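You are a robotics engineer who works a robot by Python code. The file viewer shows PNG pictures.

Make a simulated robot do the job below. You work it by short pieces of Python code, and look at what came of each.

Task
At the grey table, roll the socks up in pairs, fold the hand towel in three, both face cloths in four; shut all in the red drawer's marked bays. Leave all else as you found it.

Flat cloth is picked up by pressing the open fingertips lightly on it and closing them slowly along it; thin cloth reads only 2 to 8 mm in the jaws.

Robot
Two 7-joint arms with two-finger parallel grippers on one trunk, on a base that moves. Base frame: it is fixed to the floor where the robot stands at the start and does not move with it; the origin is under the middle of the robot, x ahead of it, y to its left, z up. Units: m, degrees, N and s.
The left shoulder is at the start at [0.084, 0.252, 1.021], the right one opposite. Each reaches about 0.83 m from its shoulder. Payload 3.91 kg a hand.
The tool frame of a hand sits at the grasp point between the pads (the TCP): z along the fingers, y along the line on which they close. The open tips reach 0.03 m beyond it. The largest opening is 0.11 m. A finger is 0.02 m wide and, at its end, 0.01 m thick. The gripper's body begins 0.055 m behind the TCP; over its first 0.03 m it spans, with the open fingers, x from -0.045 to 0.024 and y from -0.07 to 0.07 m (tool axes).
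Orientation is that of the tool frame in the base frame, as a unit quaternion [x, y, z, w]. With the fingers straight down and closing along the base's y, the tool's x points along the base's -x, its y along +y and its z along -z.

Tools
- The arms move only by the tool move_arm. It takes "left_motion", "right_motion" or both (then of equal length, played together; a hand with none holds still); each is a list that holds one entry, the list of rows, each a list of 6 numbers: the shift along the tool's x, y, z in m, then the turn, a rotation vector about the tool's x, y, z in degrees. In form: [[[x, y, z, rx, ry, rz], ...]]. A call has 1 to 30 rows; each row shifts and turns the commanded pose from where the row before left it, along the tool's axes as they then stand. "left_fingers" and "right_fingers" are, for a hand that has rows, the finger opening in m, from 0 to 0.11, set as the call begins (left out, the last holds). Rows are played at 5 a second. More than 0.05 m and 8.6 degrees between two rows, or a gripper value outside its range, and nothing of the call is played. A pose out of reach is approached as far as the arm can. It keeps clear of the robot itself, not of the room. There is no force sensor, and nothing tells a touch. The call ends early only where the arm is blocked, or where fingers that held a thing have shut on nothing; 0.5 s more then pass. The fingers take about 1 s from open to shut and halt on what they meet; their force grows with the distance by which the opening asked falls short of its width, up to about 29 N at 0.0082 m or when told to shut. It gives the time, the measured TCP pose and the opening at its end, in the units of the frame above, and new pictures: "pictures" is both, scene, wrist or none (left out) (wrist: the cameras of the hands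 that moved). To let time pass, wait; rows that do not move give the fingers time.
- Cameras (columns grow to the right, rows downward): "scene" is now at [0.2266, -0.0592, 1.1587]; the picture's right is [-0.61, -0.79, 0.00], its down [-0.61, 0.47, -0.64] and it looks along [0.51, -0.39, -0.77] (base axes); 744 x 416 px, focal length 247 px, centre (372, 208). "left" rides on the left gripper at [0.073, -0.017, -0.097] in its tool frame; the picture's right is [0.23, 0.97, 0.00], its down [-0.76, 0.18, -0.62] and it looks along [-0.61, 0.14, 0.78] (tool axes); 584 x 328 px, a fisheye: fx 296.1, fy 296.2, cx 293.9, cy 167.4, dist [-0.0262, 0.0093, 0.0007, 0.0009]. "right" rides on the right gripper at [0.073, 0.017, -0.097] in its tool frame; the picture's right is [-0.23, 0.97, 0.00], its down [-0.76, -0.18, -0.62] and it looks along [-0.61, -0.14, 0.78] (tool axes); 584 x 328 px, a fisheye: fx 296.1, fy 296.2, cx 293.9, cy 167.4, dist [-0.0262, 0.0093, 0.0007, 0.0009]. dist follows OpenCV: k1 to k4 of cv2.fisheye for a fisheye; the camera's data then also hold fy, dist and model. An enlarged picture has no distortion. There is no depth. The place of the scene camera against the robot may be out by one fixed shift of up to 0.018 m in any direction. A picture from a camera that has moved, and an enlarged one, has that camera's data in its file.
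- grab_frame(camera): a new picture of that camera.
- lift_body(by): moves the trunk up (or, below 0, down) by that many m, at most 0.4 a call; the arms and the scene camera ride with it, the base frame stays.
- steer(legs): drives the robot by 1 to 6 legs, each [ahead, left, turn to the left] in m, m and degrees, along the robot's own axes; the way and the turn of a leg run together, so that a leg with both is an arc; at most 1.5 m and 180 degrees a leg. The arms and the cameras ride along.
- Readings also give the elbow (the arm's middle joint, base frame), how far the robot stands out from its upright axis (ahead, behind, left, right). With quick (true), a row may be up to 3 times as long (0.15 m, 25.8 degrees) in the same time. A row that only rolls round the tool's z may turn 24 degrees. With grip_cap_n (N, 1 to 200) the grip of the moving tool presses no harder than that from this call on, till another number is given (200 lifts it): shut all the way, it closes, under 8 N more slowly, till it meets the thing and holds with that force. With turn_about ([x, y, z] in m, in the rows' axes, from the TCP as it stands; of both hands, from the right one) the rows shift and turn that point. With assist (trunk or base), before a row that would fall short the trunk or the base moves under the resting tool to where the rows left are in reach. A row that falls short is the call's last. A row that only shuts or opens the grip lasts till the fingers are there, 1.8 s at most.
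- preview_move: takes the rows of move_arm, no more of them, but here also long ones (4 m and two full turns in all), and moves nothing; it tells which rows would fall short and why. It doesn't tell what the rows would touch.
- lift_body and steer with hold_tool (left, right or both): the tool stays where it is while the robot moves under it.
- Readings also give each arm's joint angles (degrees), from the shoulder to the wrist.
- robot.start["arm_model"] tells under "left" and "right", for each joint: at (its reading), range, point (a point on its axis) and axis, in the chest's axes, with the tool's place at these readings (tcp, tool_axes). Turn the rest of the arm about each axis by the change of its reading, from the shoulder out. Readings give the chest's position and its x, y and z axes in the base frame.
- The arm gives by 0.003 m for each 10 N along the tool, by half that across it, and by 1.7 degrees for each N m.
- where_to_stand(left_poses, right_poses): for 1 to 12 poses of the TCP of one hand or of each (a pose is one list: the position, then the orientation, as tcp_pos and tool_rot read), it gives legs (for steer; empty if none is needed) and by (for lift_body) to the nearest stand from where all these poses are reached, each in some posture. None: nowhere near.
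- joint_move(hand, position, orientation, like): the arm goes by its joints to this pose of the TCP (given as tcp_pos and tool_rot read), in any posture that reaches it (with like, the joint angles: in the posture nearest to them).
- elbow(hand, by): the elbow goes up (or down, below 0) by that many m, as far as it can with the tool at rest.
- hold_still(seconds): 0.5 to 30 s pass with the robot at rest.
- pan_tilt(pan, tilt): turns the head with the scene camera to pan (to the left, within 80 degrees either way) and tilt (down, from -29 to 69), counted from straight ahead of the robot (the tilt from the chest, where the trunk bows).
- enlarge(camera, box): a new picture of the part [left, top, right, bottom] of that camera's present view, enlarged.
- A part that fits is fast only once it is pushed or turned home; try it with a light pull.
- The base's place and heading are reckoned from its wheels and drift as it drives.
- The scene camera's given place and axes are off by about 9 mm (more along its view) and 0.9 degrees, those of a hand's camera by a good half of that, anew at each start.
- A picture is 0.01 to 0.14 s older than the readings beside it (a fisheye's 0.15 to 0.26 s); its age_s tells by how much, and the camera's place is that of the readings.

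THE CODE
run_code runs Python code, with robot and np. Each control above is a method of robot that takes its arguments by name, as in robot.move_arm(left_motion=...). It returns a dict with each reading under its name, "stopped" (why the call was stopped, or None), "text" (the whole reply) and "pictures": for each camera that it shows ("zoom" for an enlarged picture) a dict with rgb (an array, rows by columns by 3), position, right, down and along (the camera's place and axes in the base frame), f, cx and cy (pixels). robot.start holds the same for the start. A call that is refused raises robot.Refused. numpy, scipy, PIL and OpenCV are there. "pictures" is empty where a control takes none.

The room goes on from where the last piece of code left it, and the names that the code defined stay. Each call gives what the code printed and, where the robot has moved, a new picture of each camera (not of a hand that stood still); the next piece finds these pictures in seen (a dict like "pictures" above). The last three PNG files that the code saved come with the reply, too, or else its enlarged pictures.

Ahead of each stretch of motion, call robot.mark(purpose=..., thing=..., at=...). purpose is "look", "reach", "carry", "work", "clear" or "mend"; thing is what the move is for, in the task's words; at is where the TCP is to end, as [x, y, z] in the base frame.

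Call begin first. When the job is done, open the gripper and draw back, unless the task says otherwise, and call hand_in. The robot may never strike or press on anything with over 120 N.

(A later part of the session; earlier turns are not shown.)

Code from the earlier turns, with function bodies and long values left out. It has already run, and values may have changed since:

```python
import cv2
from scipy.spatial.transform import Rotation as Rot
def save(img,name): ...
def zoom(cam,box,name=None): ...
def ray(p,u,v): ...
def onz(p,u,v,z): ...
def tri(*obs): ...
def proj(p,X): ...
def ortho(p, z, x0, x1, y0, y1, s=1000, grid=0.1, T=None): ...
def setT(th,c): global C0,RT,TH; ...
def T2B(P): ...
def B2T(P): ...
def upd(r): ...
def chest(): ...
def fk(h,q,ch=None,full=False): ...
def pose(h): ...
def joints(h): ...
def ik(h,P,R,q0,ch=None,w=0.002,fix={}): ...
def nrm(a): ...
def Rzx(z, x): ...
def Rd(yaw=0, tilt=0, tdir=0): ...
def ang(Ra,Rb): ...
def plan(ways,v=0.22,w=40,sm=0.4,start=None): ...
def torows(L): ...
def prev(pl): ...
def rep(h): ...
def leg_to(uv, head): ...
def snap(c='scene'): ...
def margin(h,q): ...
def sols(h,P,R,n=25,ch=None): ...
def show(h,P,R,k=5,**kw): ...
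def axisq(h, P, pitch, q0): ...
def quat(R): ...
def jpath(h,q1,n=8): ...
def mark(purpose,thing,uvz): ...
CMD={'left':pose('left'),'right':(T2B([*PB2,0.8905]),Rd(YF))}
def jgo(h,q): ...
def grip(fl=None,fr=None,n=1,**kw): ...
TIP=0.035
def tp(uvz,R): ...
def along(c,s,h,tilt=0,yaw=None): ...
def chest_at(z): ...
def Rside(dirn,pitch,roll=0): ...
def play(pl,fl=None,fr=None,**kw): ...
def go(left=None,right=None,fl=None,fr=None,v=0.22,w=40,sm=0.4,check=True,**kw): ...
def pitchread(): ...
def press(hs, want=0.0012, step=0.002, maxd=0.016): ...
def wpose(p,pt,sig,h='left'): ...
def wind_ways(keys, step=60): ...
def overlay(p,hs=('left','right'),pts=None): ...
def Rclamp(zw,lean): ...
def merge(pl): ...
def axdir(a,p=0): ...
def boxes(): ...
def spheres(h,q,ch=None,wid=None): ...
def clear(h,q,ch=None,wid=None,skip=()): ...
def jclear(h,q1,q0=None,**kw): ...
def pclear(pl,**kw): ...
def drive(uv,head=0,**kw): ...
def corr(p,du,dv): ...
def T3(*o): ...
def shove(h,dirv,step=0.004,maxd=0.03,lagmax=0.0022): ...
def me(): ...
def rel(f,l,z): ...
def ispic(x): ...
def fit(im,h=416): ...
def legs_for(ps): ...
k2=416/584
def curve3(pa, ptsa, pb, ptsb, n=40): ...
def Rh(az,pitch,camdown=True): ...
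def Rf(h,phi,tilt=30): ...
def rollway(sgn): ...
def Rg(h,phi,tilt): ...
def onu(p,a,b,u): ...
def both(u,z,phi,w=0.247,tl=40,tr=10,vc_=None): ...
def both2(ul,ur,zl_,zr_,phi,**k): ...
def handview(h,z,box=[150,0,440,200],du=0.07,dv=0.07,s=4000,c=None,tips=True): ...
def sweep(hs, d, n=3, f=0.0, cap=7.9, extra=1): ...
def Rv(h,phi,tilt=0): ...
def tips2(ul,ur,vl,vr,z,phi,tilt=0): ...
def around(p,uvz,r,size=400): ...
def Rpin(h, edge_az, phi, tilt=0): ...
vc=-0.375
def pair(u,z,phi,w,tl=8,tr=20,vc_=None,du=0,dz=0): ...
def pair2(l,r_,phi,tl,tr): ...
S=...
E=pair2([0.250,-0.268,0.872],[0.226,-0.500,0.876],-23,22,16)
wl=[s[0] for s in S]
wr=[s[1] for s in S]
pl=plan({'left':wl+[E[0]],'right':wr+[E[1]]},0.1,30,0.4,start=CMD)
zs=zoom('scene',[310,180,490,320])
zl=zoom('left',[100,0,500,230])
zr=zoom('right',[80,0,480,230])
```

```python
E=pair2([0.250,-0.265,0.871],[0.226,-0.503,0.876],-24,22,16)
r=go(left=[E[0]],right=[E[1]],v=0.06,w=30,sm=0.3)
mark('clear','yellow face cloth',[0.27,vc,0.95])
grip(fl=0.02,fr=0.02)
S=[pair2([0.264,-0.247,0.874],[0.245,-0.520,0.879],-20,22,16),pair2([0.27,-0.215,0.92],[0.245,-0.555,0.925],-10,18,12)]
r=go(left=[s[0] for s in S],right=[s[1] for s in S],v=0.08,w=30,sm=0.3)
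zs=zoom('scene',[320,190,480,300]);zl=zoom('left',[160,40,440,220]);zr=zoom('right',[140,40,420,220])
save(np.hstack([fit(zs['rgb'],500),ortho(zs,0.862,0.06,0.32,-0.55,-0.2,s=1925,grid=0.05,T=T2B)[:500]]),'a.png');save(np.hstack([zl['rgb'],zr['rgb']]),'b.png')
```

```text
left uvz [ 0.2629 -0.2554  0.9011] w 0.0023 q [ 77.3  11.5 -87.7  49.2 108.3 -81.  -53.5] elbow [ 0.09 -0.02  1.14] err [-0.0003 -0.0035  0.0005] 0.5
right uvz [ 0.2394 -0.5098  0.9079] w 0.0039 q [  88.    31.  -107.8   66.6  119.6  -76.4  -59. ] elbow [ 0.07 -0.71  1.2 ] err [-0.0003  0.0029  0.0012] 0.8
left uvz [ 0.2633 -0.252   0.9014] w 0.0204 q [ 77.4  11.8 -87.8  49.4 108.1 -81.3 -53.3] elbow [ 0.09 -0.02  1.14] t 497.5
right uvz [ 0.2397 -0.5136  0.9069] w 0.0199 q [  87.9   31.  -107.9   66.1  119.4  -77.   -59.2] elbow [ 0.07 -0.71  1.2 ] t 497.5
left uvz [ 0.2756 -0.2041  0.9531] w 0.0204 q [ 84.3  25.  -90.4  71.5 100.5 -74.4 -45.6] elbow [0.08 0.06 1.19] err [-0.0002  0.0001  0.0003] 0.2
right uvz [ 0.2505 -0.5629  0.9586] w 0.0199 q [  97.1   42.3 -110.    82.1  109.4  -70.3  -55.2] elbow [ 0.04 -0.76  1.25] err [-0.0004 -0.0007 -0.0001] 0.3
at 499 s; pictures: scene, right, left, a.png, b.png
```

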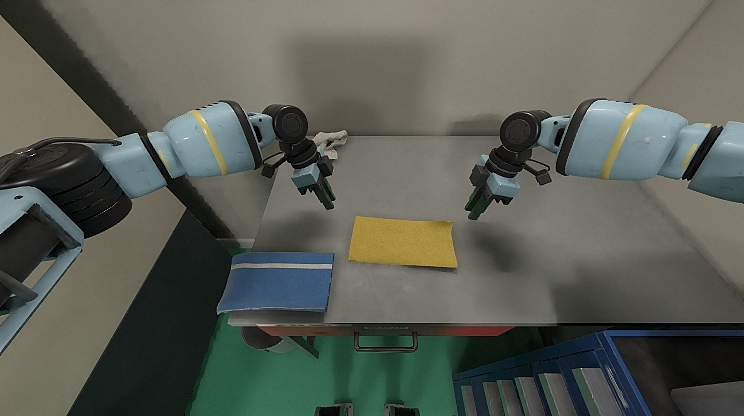

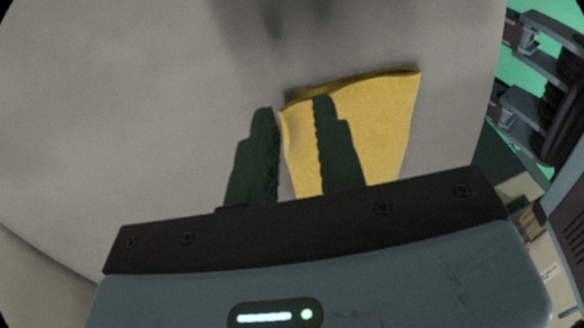

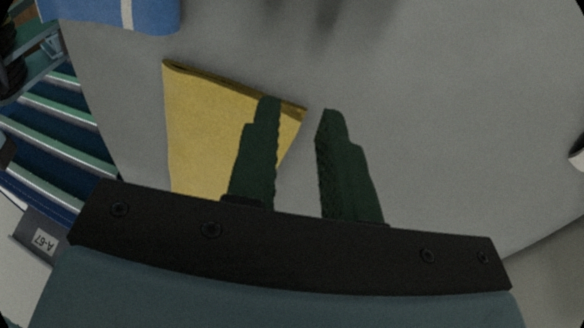

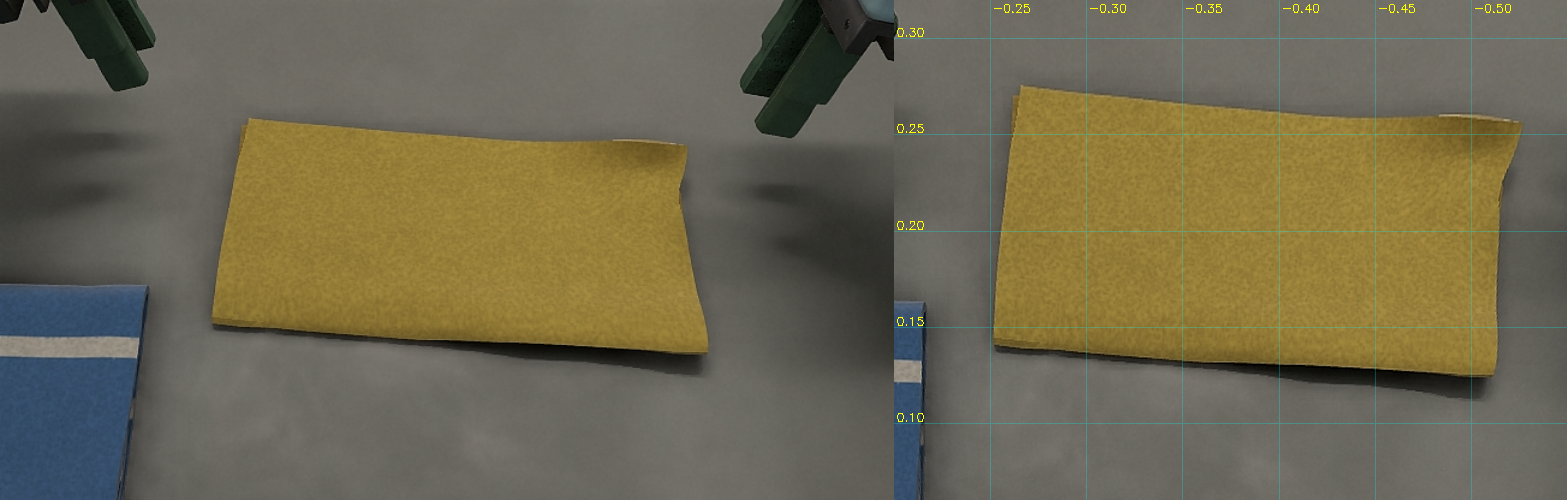

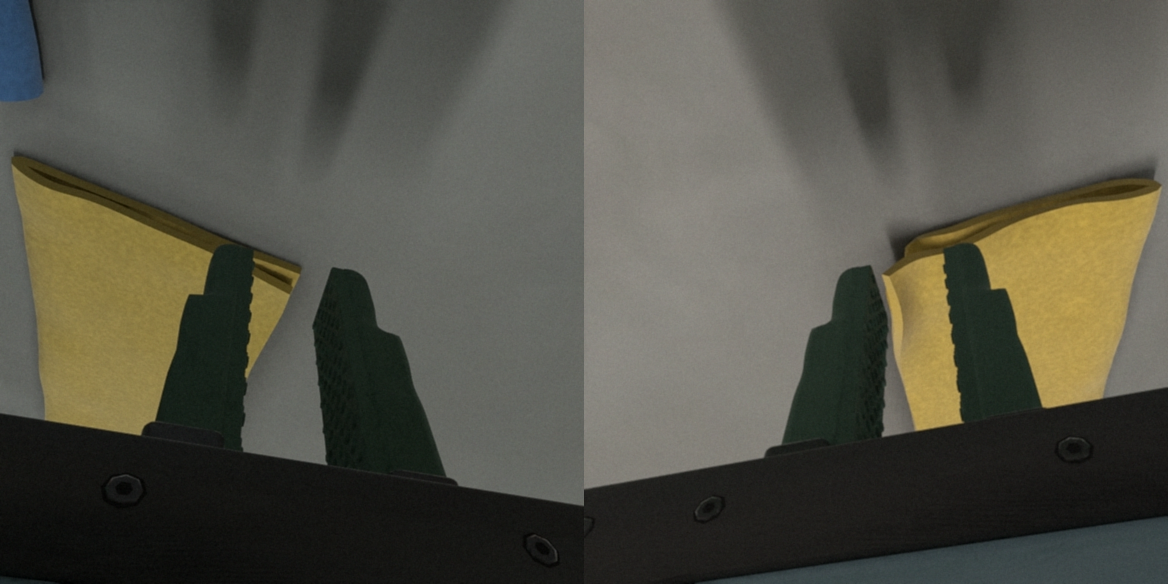

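```python
mark('reach','yellow face cloth',[0.19,-0.508,0.90])
drive((-0.233,-0.24),0)
def Rs(psi,yaw=0):
    # closing along v; psi>0: fingers point to the left
    return RT@Rot.from_euler('z',yaw,degrees=True).as_matrix()@RT.T@Rd(0,psi,90)
R3=Rs(10,-3)
wl=[(T2B([0.29,-0.03,1.0]),Rd(-48,20,-45)),(T2B([0.31,0.04,1.03]),Rd(-8,33,-8))]
wr=[(T2B([0.22,-0.51,0.955]),Rd(43,8,100)),tp([0.192,-0.508,0.895],R3)]
pl=plan({'left':wl,'right':wr},0.15,41,0.4,start=CMD);print(prev(pl)['text'][:300],pclear(pl,skip=('tip',)))
r=go(left=wl,right=wr,fl=0.04,fr=0.042,v=0.15,w=41)
b,zr=handview('right',0.866,box=[130,0,460,220],du=0.085,dv=0.085,s=3300);zs=zoom('scene',[330,190,520,300])
save(np.hstack([b,fit(zr['rgb'],b.shape[0])]),'a.png');save(ortho(zs,0.862,0.06,0.32,-0.55,-0.2,s=1925,grid=0.05,T=T2B),'b.png')
```

```text
steer None [-0.2331 -0.2368] -0.2
left uvz [ 0.2759 -0.1349  0.9528] w 0.0204 q [ 84.2  24.9 -90.4  71.4 100.5 -74.4 -45.6] elbow [0.08 0.13 1.19]
right uvz [ 0.2485 -0.4929  0.9594] w 0.0199 q [  97.2   42.1 -110.1   82.1  109.2  -70.4  -54.9] elbow [ 0.04 -0.69  1.25]
every row is in reach {'left': ((0.141, 'rail', 'top'), array([ 87.,  55., -88., 104.,  58., -61.,  49.])), 'right': ((0.119, 'rail', 'top'), array([ 101.,   53., -120.,  103.,   93.,  -55.,   50.]))}
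left uvz [0.3099 0.0393 1.0304] w 0.0403 q [ 88.5  55.  -90.  104.3  58.8 -60.8  49.5] elbow [-0.01  0.27  1.23] err [-0.0001 -0.0007  0.0004] 0.2
right uvz [ 0.1918 -0.5142  0.9295] w 0.0419 q [ 100.9   52.8 -119.6  103.4   92.5  -55.5   50.2] elbow [-0.01 -0.74  1.26] err [ 0.0001 -0.0001  0.    ] 0.1
at 504 s; pictures: scene, right, left, a.png, b.png
```

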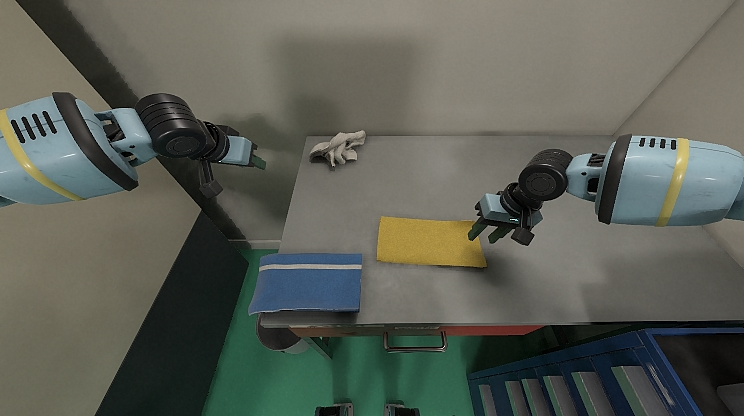

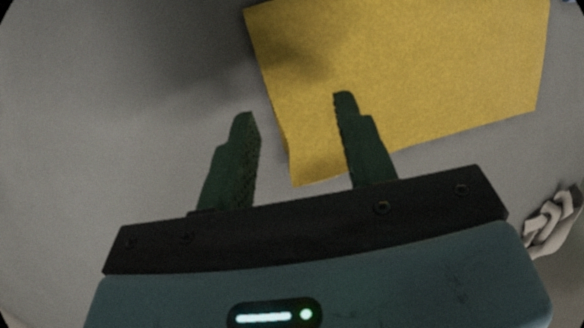

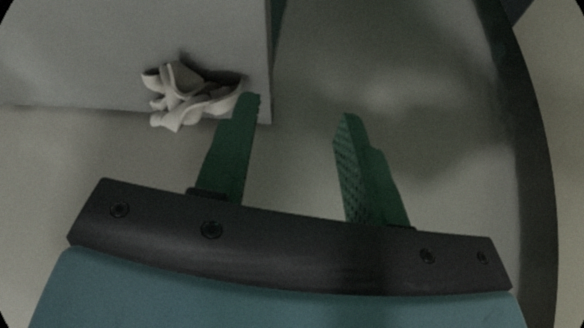

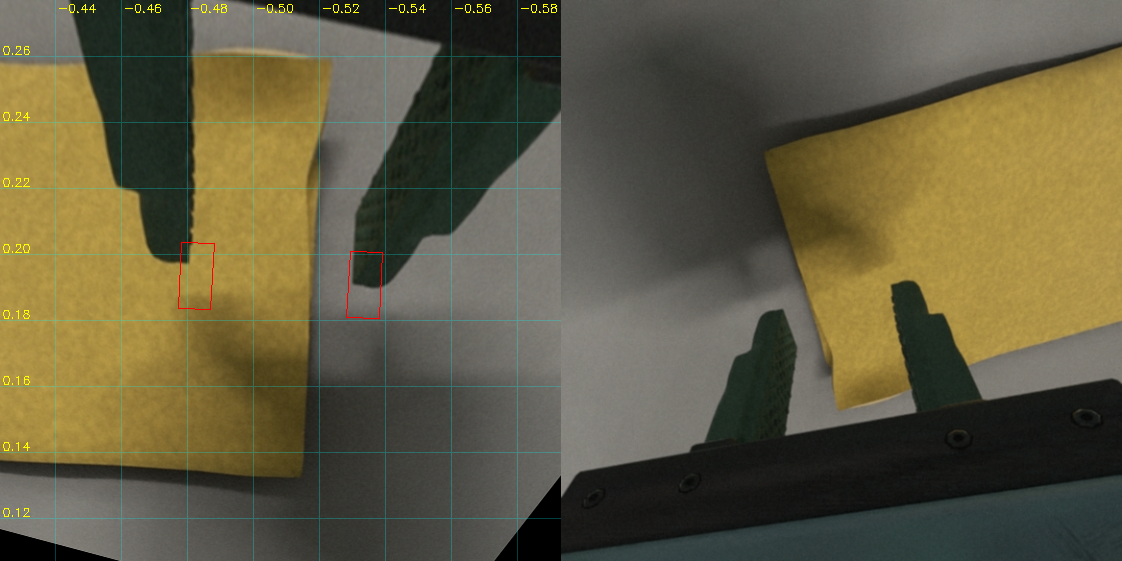

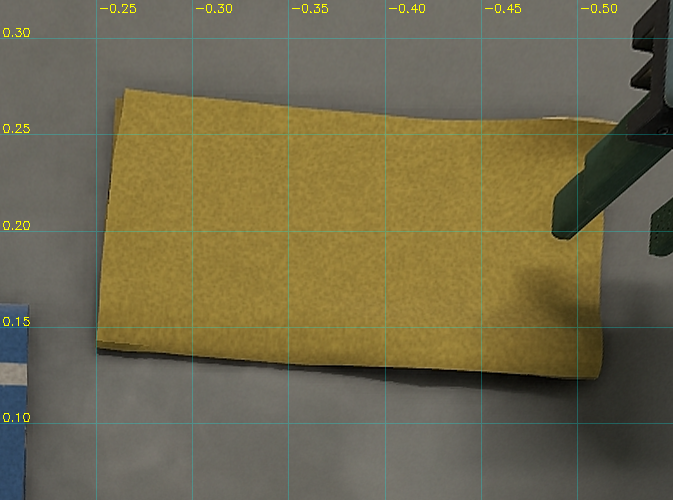

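```python
R3=Rs(8,-3)
r=go(right=[tp([0.197,-0.5025,0.875],R3),tp([0.197,-0.5025,0.8595],R3)],v=[0.07,0.04],sm=0.2)
press('right',want=0.0009,step=0.0012,maxd=0.005)
a=zoom('right',[200,20,400,180])['rgb']
sweep(['right'],[0.0006,0.012,0.001],n=2,cap=14)
zr=zoom('right',[200,20,400,180]);save(np.hstack([a,zr['rgb']]),'b.png')
```

```text
right uvz [ 0.197  -0.5079  0.8941] w 0.0419 q [  97.3   48.4 -121.4   99.2   90.3  -52.5   51.6] elbow [ 0.01 -0.72  1.24] err [ 0.0003 -0.0005 -0.0001] 0.2
{'right': (np.float64(0.8942), np.float64(-0.0001))} pitch 7.354
{'right': (np.float64(0.893), np.float64(0.0006))} pitch 7.348
{'right': (np.float64(0.8924), np.float64(0.0012))} pitch 7.348
right uvz [ 0.1973 -0.4952  0.8946] w 0.0145 q [  97.    47.2 -120.9   99.4   89.7  -52.4   53.5] elbow [ 0.02 -0.72  1.24] 508.0
at 508 s; pictures: scene, right, b.png
```

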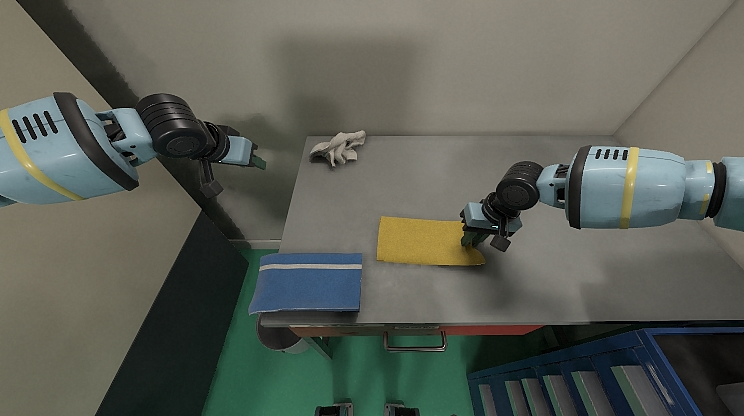

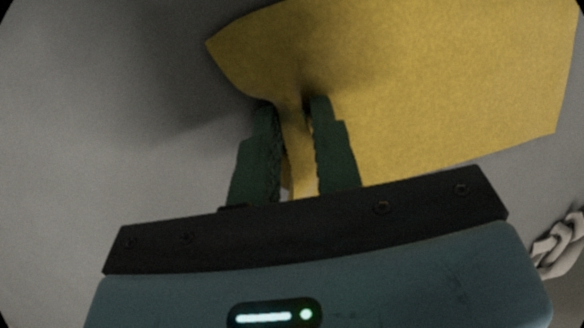

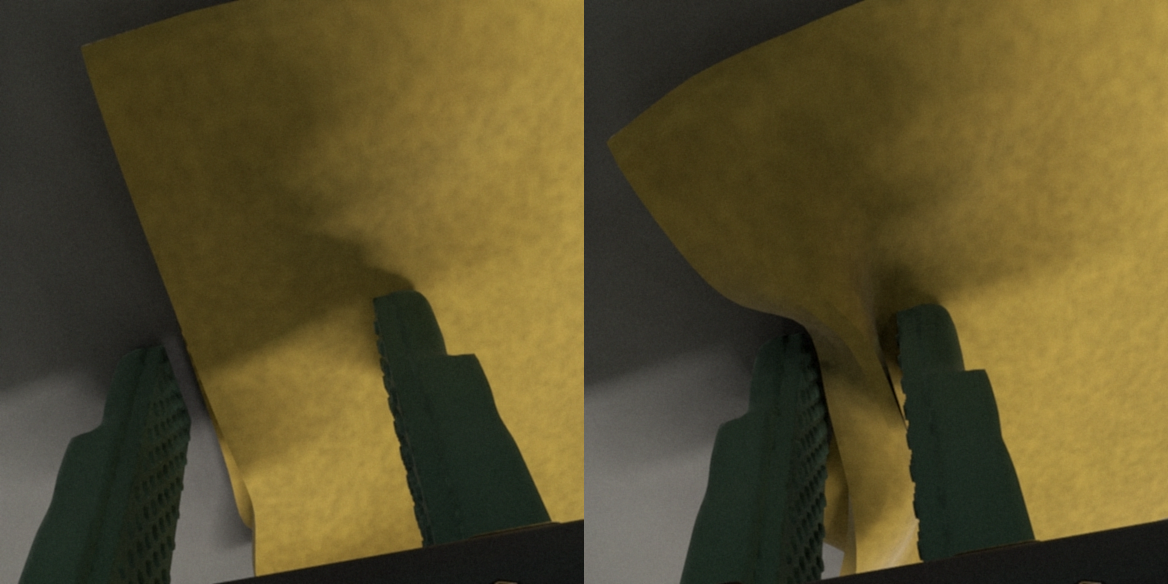

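```python
grip(fr=0,grip_cap_n=200)
mark('work','yellow face cloth',[0.207,-0.29,0.905])
r=go(right=[tp([0.198,-0.485,0.885],Rs(6,-3)),tp([0.200,-0.455,0.93],Rs(0,-3))],v=0.08,sm=0.3)
zr=zoom('right',[130,0,460,220]);zs=zoom('scene',[370,195,510,285])
save(np.hstack([zr['rgb'],fit(zs['rgb'],584)]),'a.png')
```

```text
right uvz [ 0.1974 -0.4953  0.8946] w 0.0107 q [  96.9   47.3 -120.8   99.4   89.7  -52.3   53.4] elbow [ 0.02 -0.72  1.24] t 508.8
right uvz [ 0.1999 -0.4552  0.9652] w 0.0100 q [ 106.1   40.3 -120.   104.    91.1  -64.8   64.5] elbow [ 0.04 -0.69  1.28] err [-0.0001 -0.0002  0.0002] 0.3
at 511 s; pictures: scene, right, a.png
```

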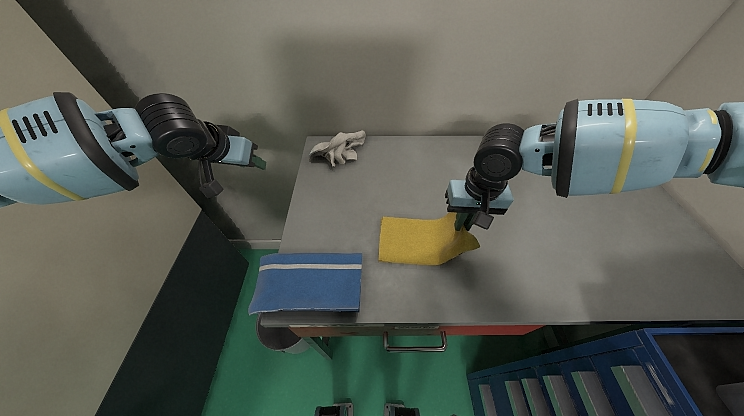

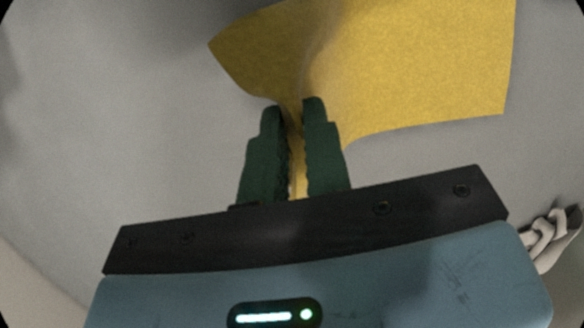

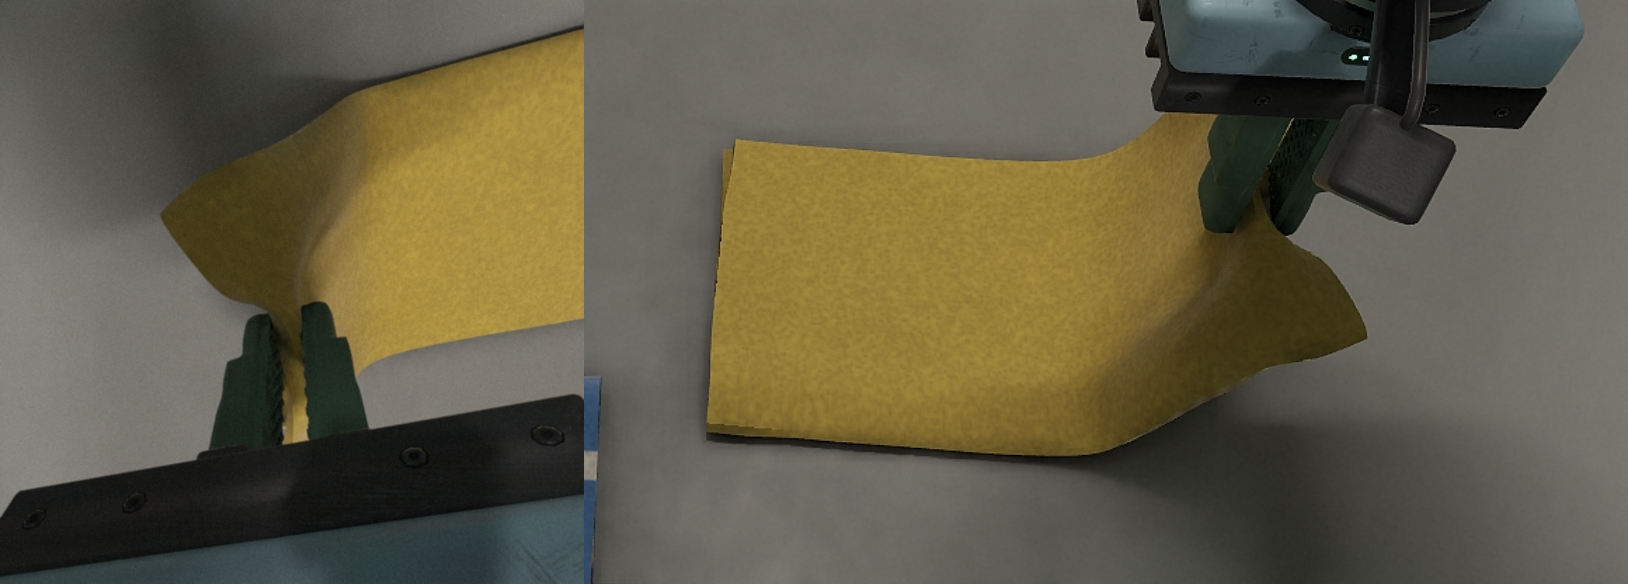

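```python
W=[tp([0.203,-0.405,0.952],Rs(-10,-3.5)),tp([0.207,-0.35,0.942],Rs(-24,-3.5)),tp([0.210,-0.312,0.908],Rs(-35,-3.5))]
E=tp([0.211,-0.296,0.884],Rs(-38,-3.5))
pl=plan({'right':W+[E]},0.1,30,0.4,start=CMD);print(prev(pl)['text'][:300],pclear(pl,skip=('tip',)))
r=go(right=W,v=0.1,w=30,sm=0.4)
zr=zoom('right',[100,0,480,220]);zs=zoom('scene',[350,195,490,285])
save(np.hstack([zr['rgb'],fit(zs['rgb'],584)]),'a.png')
```

```text
every row is in reach {'right': ((0.066, 'rail', 'top'), array([  93.,  -14., -127.,   57.,   96.,  -94.,   73.]))}
right uvz [ 0.2121 -0.2936  0.937 ] w 0.0092 q [  98.5   -7.4 -125.3   67.5   97.   -91.9   75.8] elbow [ 0.1  -0.42  1.25] err [ 0.0009 -0.0017  0.0003] 0.1
at 514 s; pictures: scene, right, a.png
```

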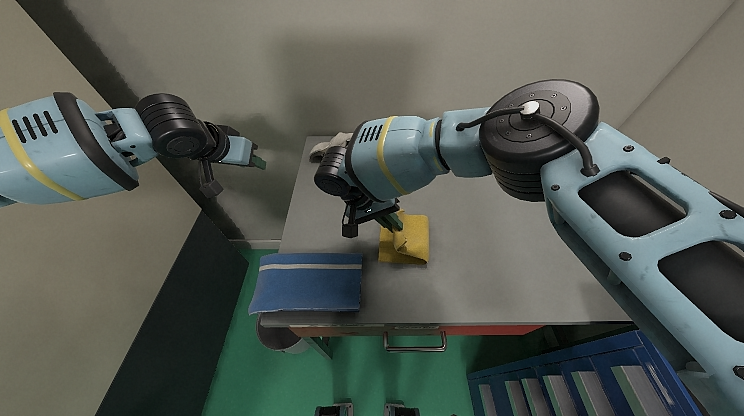

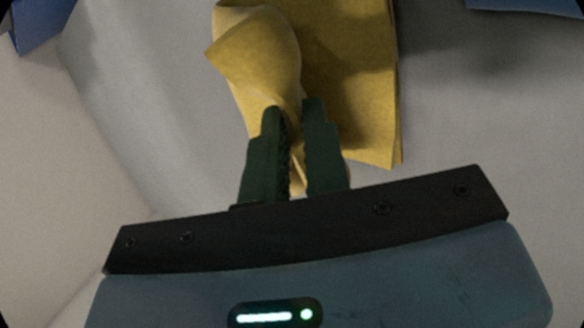

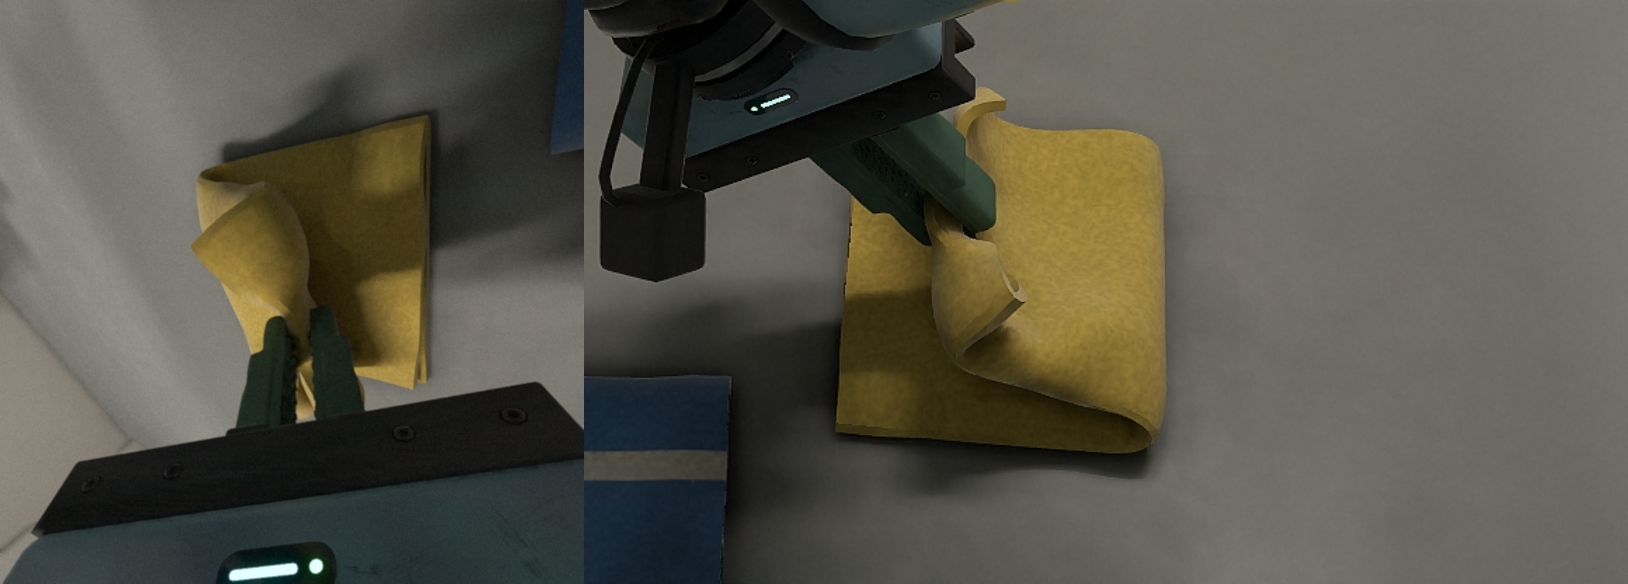

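```python
r=go(right=[tp([0.211,-0.299,0.884],Rs(-38,-3.5))],v=0.06,w=30,sm=0.3)
mark('clear','yellow face cloth',[0.213,-0.25,0.93])
r=go(right=[tp([0.211,-0.296,0.886],Rs(-36,-3.5))],fr=0.032,v=0.01,sm=0.3)
a=zoom('scene',[350,195,490,285])['rgb']
r=go(right=[tp([0.213,-0.262,0.887],Rs(-28,-3.5)),tp([0.213,-0.24,0.905],Rs(-20,-3.5))],v=0.07,w=30,sm=0.3)
zs=zoom('scene',[350,195,490,285]);save(np.vstack([a,zs['rgb']]),'a.png')
```

```text
right uvz [ 0.2119 -0.2783  0.9113] w 0.0085 q [  92.5  -11.9 -124.6   58.7   92.9  -95.3   74.1] elbow [ 0.09 -0.4   1.21] err [-0.0004 -0.0008 -0.0003] 0.3
right uvz [ 0.2121 -0.2767  0.9141] w 0.0324 q [  93.2  -10.6 -123.5   60.7   92.9  -94.1   74.6] elbow [ 0.09 -0.41  1.22] err [-0.0002 -0.0012 -0.0002] 0.2
right uvz [ 0.2142 -0.229   0.9378] w 0.0324 q [  95.4   -6.8 -114.7   66.1   93.4  -86.1   76. ] elbow [ 0.1  -0.42  1.23] err [ 0.0005 -0.0009 -0.0001] 0.3
at 518 s; pictures: scene, right, a.png
```

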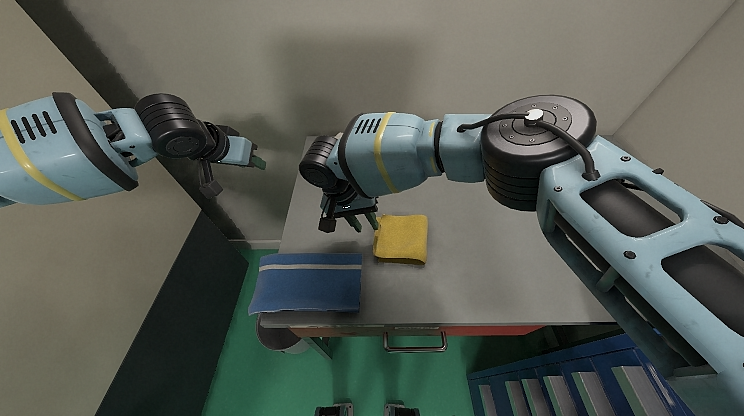

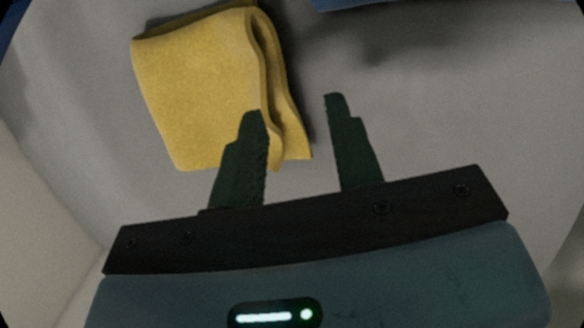

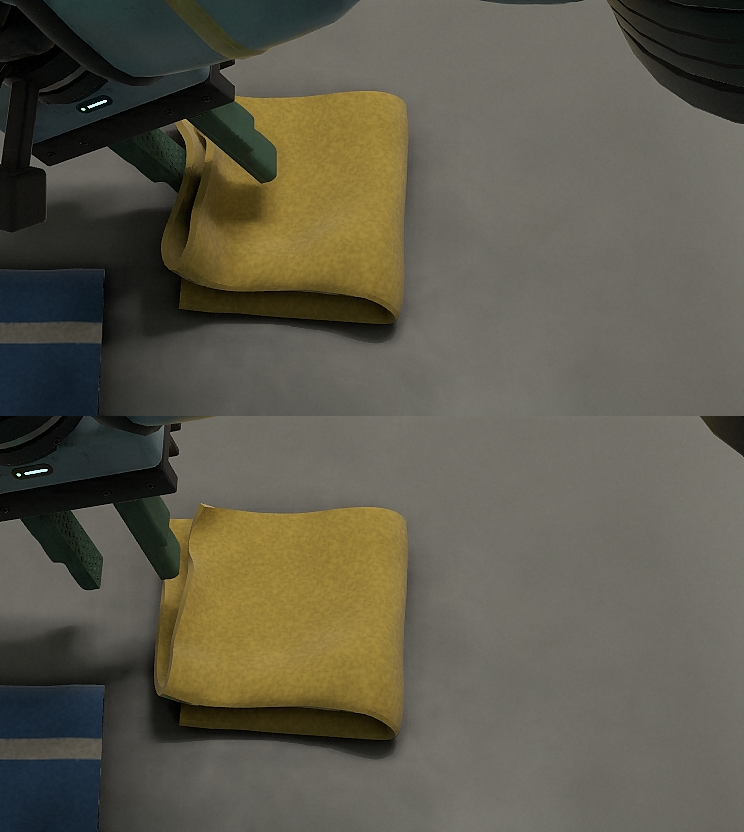

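```python
zr=zoom('right',[110,0,340,190]);zs=zoom('scene',[355,200,455,275]);zl=zoom('left',[0,0,200,150])
save(np.hstack([zr['rgb'],fit(zs['rgb'],584)[:,150:900]]),'a.png');save(zl['rgb'],'b.png')
```

```text
at 518 s; pictures: a.png, b.png
```

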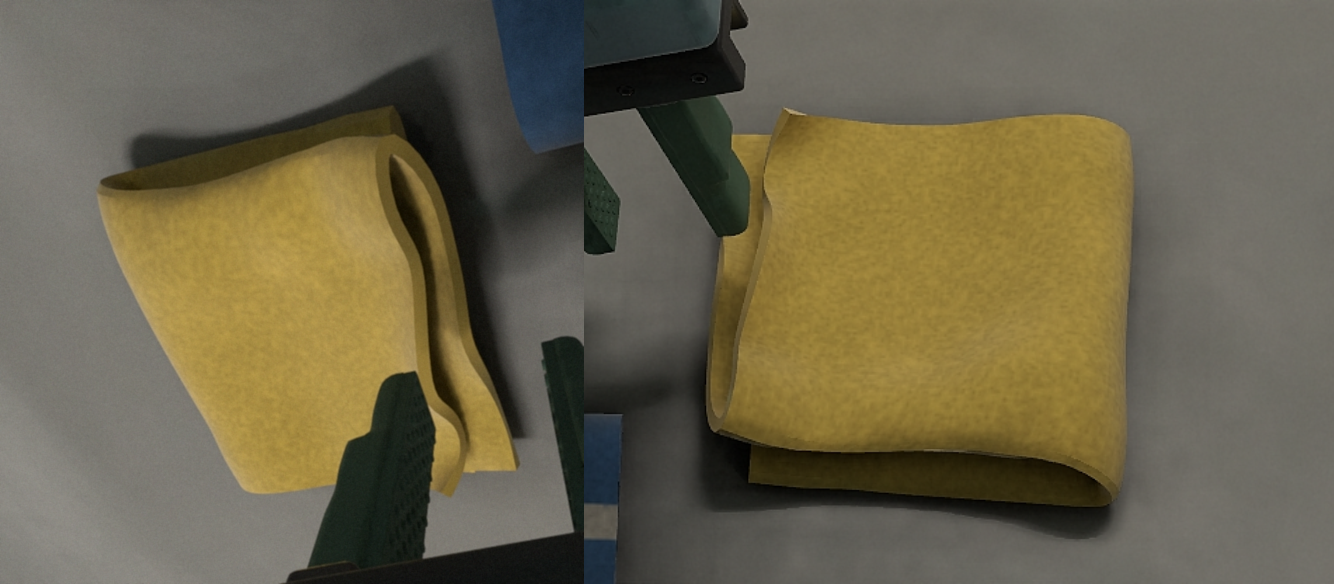

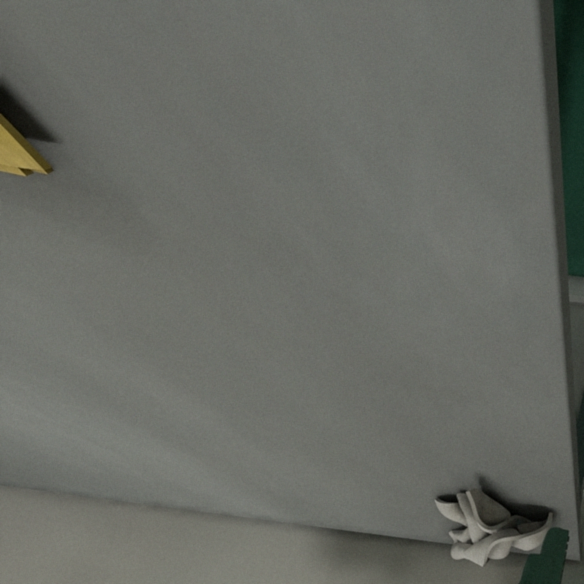

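```python
f=lambda x,y:((x-584+150)*k2,y*k2)
print('flap near-left',T3((zr,388,138),(zs,*f(718,432))),'base near-left',T3((zr,393,107),(zs,*f(750,482))))
print('top far-left',T3((zr,452,494),(zs,*f(785,110))),'inner far-left',T3((zr,517,468),(zs,*f(732,135))))
print('fold near',T3((zr,99,187),(zs,*f(1115,497))),'fold far',T3((zr,247,490),(zs,*f(1128,130))))
```

```text
flap near-left (array([ 0.1486, -0.2486,  0.8861]), 0.0062) base near-left (array([ 0.1444, -0.2589,  0.8601]), 0.006)
top far-left (array([ 0.2549, -0.2684,  0.8962]), 0.0006) inner far-left (array([ 0.2575, -0.251 ,  0.879 ]), 0.0003)
fold near (array([ 0.1369, -0.3688,  0.8682]), 0.0069) fold far (array([ 0.264 , -0.3864,  0.878 ]), 0.0031)
at 518 s; pictures: none, as the robot has not moved
```

```python
R4_=Rs(0,-3.5)
mark('work','yellow face cloth',[0.203,-0.322,0.905])
r=go(right=[tp([0.209,-0.27,0.925],Rs(-10,-3.5)),tp([0.203,-0.311,0.905],R4_),tp([0.203,-0.315,0.888],R4_),tp([0.203,-0.323,0.8735],R4_)],fr=0.075,v=[0.1,0.1,0.06,0.04],w=30,sm=0.3)
press('right',want=0.0012,step=0.0018,maxd=0.01)
zr=zoom('right',[100,0,480,220]);zs=zoom('scene',[355,200,455,275])
save(np.hstack([zr['rgb'],fit(zs['rgb'],584)[:,150:900]]),'a.png')
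```

```text
right uvz [ 0.2037 -0.3243  0.9083] w 0.0754 q [  94.8   20.1 -114.5   91.7   86.6  -64.8   76. ] elbow [ 0.09 -0.58  1.23] err [ 0.0007 -0.0013 -0.0002] 0.2
{'right': (np.float64(0.9085), np.float64(-0.0002))} pitch 7.429
{'right': (np.float64(0.9067), np.float64(0.0008))} pitch 7.435
{'right': (np.float64(0.9061), np.float64(0.0014))} pitch 7.435
at 521 s; pictures: scene, right, a.png
```

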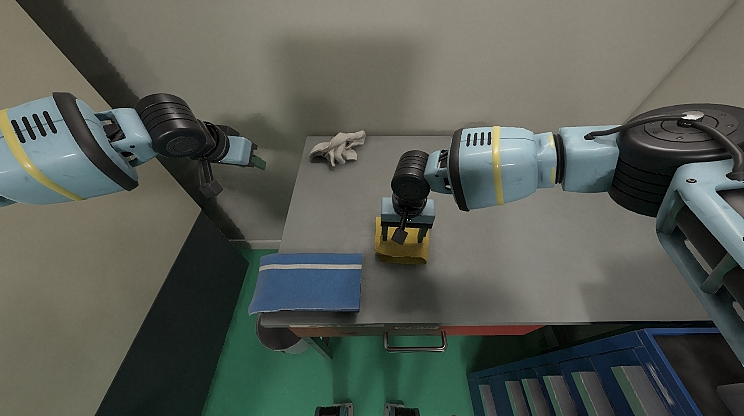

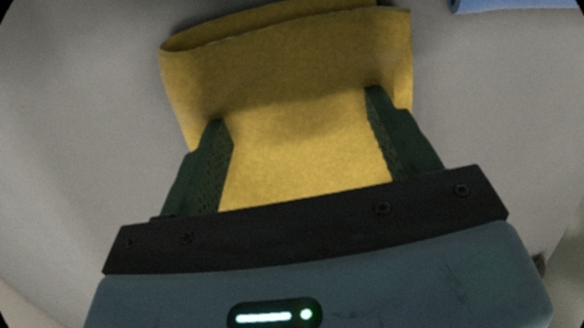

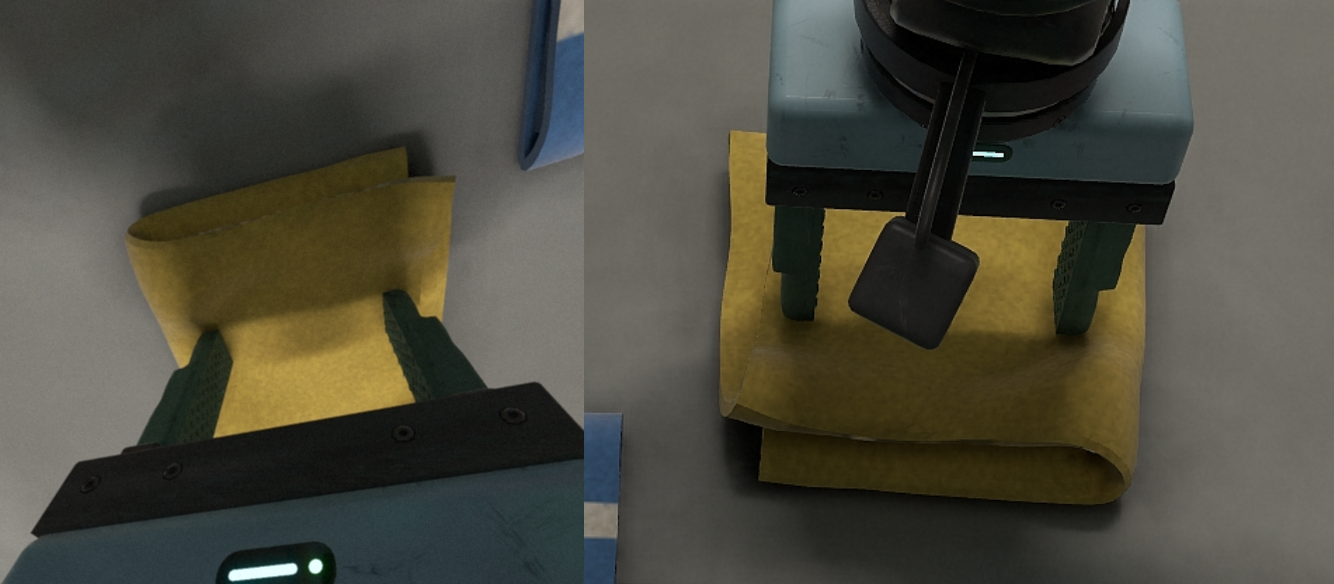

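```python
Pr,Rr=CMD['right'];Pe=Pr+RT@[-0.164,-0.245,0];mark('carry','yellow face cloth',B2T(Pe))
W=[(Pr+RT@[-0.10,-0.19,0],Rs(0,-1)),(Pe,Rs(0,0))]
pl=plan({'right':W},0.1,30,0.4,start=CMD);print(prev(pl)['text'][:300],pclear(pl,skip=('tip',)))
r=go(right=W,v=0.1,sm=0.5)
zr=zoom('right',[100,0,480,220]);zs=zoom('scene',[460,260,600,360])
save(np.hstack([zr['rgb'],fit(zs['rgb'],584)]),'a.png')
```

```text
every row is in reach {'right': ((0.059, 'rail', 'cab'), array([ 102.,   71., -131.,  131.,   66.,  -62.,   65.]))}
right uvz [ 0.0391 -0.5684  0.9065] w 0.0754 q [  95.6   73.3 -122.8  131.2   64.8  -64.5   63.6] elbow [-0.11 -0.8   1.24] err [ 0.0001 -0.0004  0.0004] 0.5
at 525 s; pictures: scene, right, a.png
```

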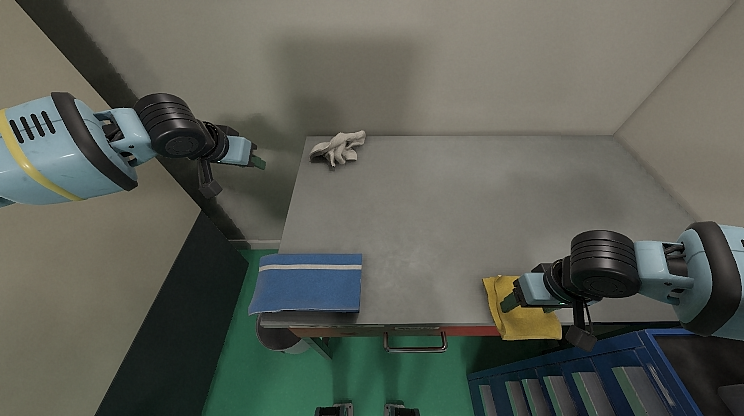

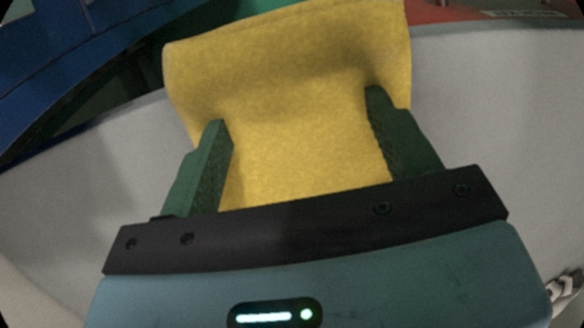

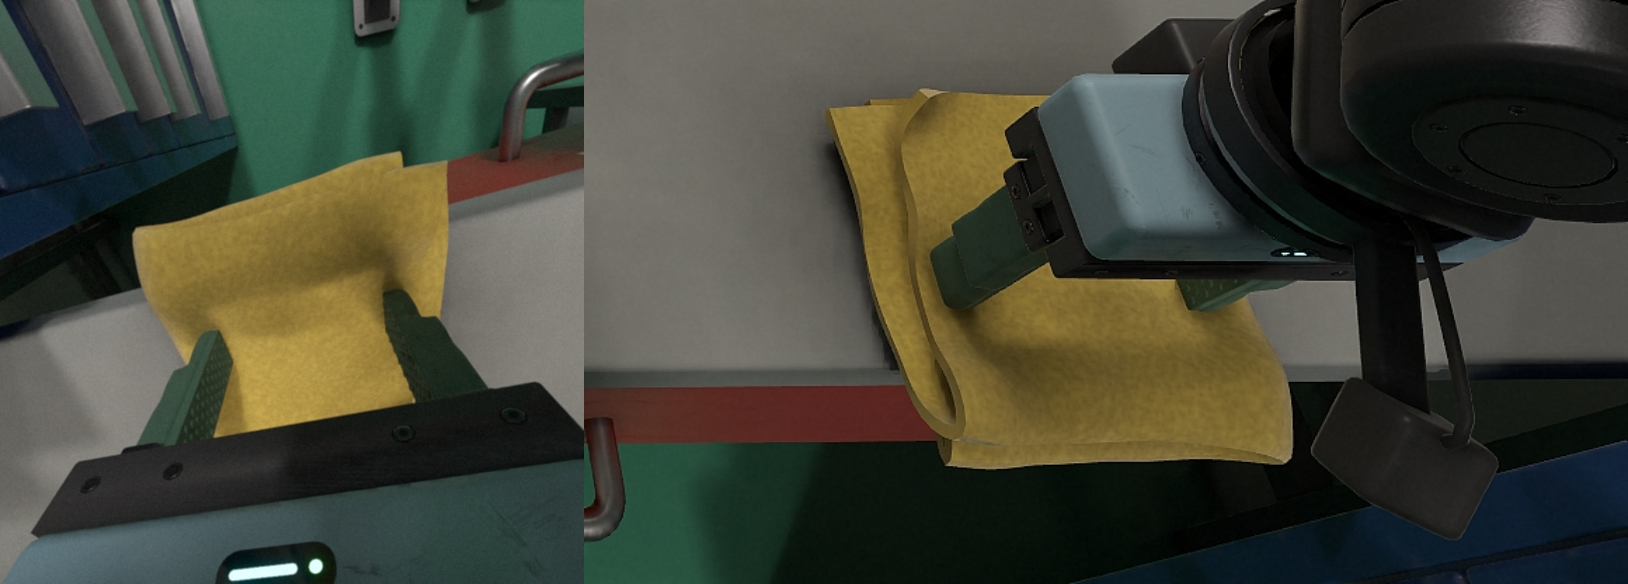

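```python
zs=zoom('scene',[300,122,380,177]);zl=zoom('left',[130,45,250,150])
save(np.hstack([fit(zs['rgb'],700),fit(zl['rgb'],700)]),'a.png')
```

```text
at 525 s; pictures: a.png
```

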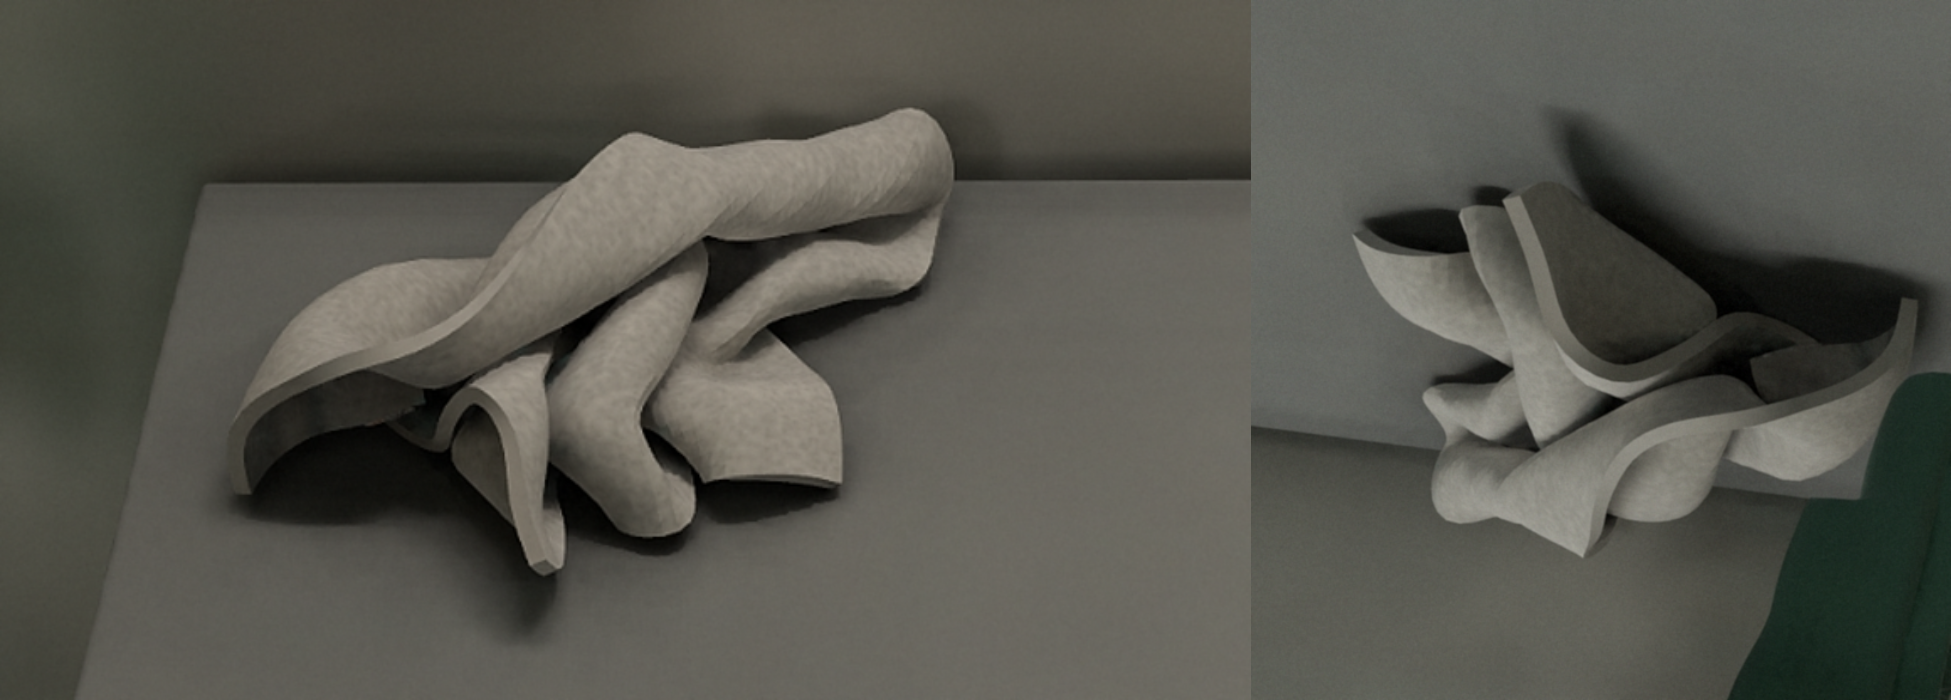

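```python
ks=416/700;kl=584/700;fs=lambda x,y:(x*ks,y*ks);fl_=lambda x,y:((x-1251)*kl,y*kl)
for nm,a,b in[('W2',(541,565),(1512,197)),('loop',(475,392),(1615,385)),('W1',(242,492),(1910,300)),('W3',(840,486),(1355,233)),('peak',(635,133),(1584,555)),('W4',(426,403),(1750,358))]:print(nm,T3((zs,*fs(*a)),(zl,*fl_(*b))))
curve3(zl,[fl_(1530,250),fl_(1555,330)],zs,[fs(*x) for x in[(541,565),(522,490),(508,430),(475,392)]])
curve3(zl,[fl_(1535,185),fl_(1560,185),fl_(1640,250),fl_(1710,305)],zs,[fs(*x) for x in[(541,570),(563,565),(562,520),(515,525),(455,465)]])
```

```text
W2 (array([ 0.4524, -0.12  ,  0.8791]), 0.0021)
loop (array([ 0.491 , -0.1031,  0.9012]), 0.002)
W1 (array([ 0.4982, -0.0367,  0.861 ]), 0.0034)
W3 (array([ 0.5059, -0.1907,  0.8572]), 0.0023)
peak (array([ 0.5789, -0.1383,  0.9124]), 0.0038)
W4 (array([ 0.5223, -0.0831,  0.8701]), 0.0035)
(232.7657142857143, 208.57142857142858) [317. 318.] [ 0.46  -0.118  0.884] 0.0
(253.62285714285716, 275.31428571428575) [306. 274.] [ 0.474 -0.114  0.897] 0.0
(236.93714285714287, 154.34285714285716) [322. 339.] [ 0.458 -0.119  0.872] 0.0028
(257.7942857142857, 154.34285714285716) [322. 339.] [ 0.465 -0.117  0.865] 0.0027
(324.53714285714284, 208.57142857142858) [334. 311.] [ 0.507 -0.116  0.846] 0.0
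(382.9371428571429, 254.45714285714286) [280. 286.] [ 0.509 -0.094  0.86 ] 0.0
at 525 s; pictures: none, as the robot has not moved
```

```python
RW=Rd(8,42,8);gW=np.array([0.472,-0.117,0.870]);zW=RT.T@RW[:,2]
Pr,Rr=CMD['right']
mark('reach','white face cloth',gW-TIP*zW)
wl=[(T2B([0.325,0.0,1.02]),Rd(-4,35,-4)),(T2B([0.365,-0.09,0.99]),Rd(4,40,4)),tp(gW-0.05*zW,RW)]
wr=[(Pr+[0,0,0.045],Rr),(T2B([0.11,-0.52,1.03]),Rd(25,20,80)),(T2B([0.17,-0.47,1.06]),Rd(50,38,75))]
pl=plan({'left':wl+[tp(gW,RW)]},0.15,35,0.4,start=CMD);print(prev(pl)['text'][:300])
pl=plan({'right':wr},0.15,35,0.4,start=CMD);print(prev(pl)['text'][:300],pclear(pl,skip=('tip',)))
r=go(left=wl,right=wr,fl=0.028,v=0.15,w=40)
zl=zoom('left',[200,20,400,190]);im=zl['rgb'].copy()
for u,v in proj(zl,[T2B(gW)+RW@[x,s*0.014,0] for s in(-1,1) for x in(-0.01,0.01)]+[T2B([0.4524,-0.12,0.8791])]):cv2.circle(im,(int(u),int(v)),3,(255,0,0),-1)
zs=zoom('scene',[470,260,590,360]);save(np.hstack([im,fit(zs['rgb'],584)]),'a.png')
```

```text
every row is in reach
every row is in reach {'right': ((0.062, 'rail', 'cab'), array([ 102.,   69., -104.,  118.,  108.,  -47.,  -11.]))}
left uvz [ 0.4158 -0.1255  0.9334] w 0.0283 q [ 79.1  15.6 -92.6  65.7  34.7 -60.2  76.9] elbow [0.09 0.07 1.16] err [ 0.0001 -0.0006  0.0002] 0.1
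right uvz [ 0.1701 -0.4716  1.0601] w 0.0754 q [ 101.7   69.2 -104.1  117.9  108.2  -47.6  -11.4] elbow [-0.08 -0.79  1.26] err [ 0.0001 -0.0016  0.0001] 0.2
at 528 s; pictures: scene, right, left, a.png
```

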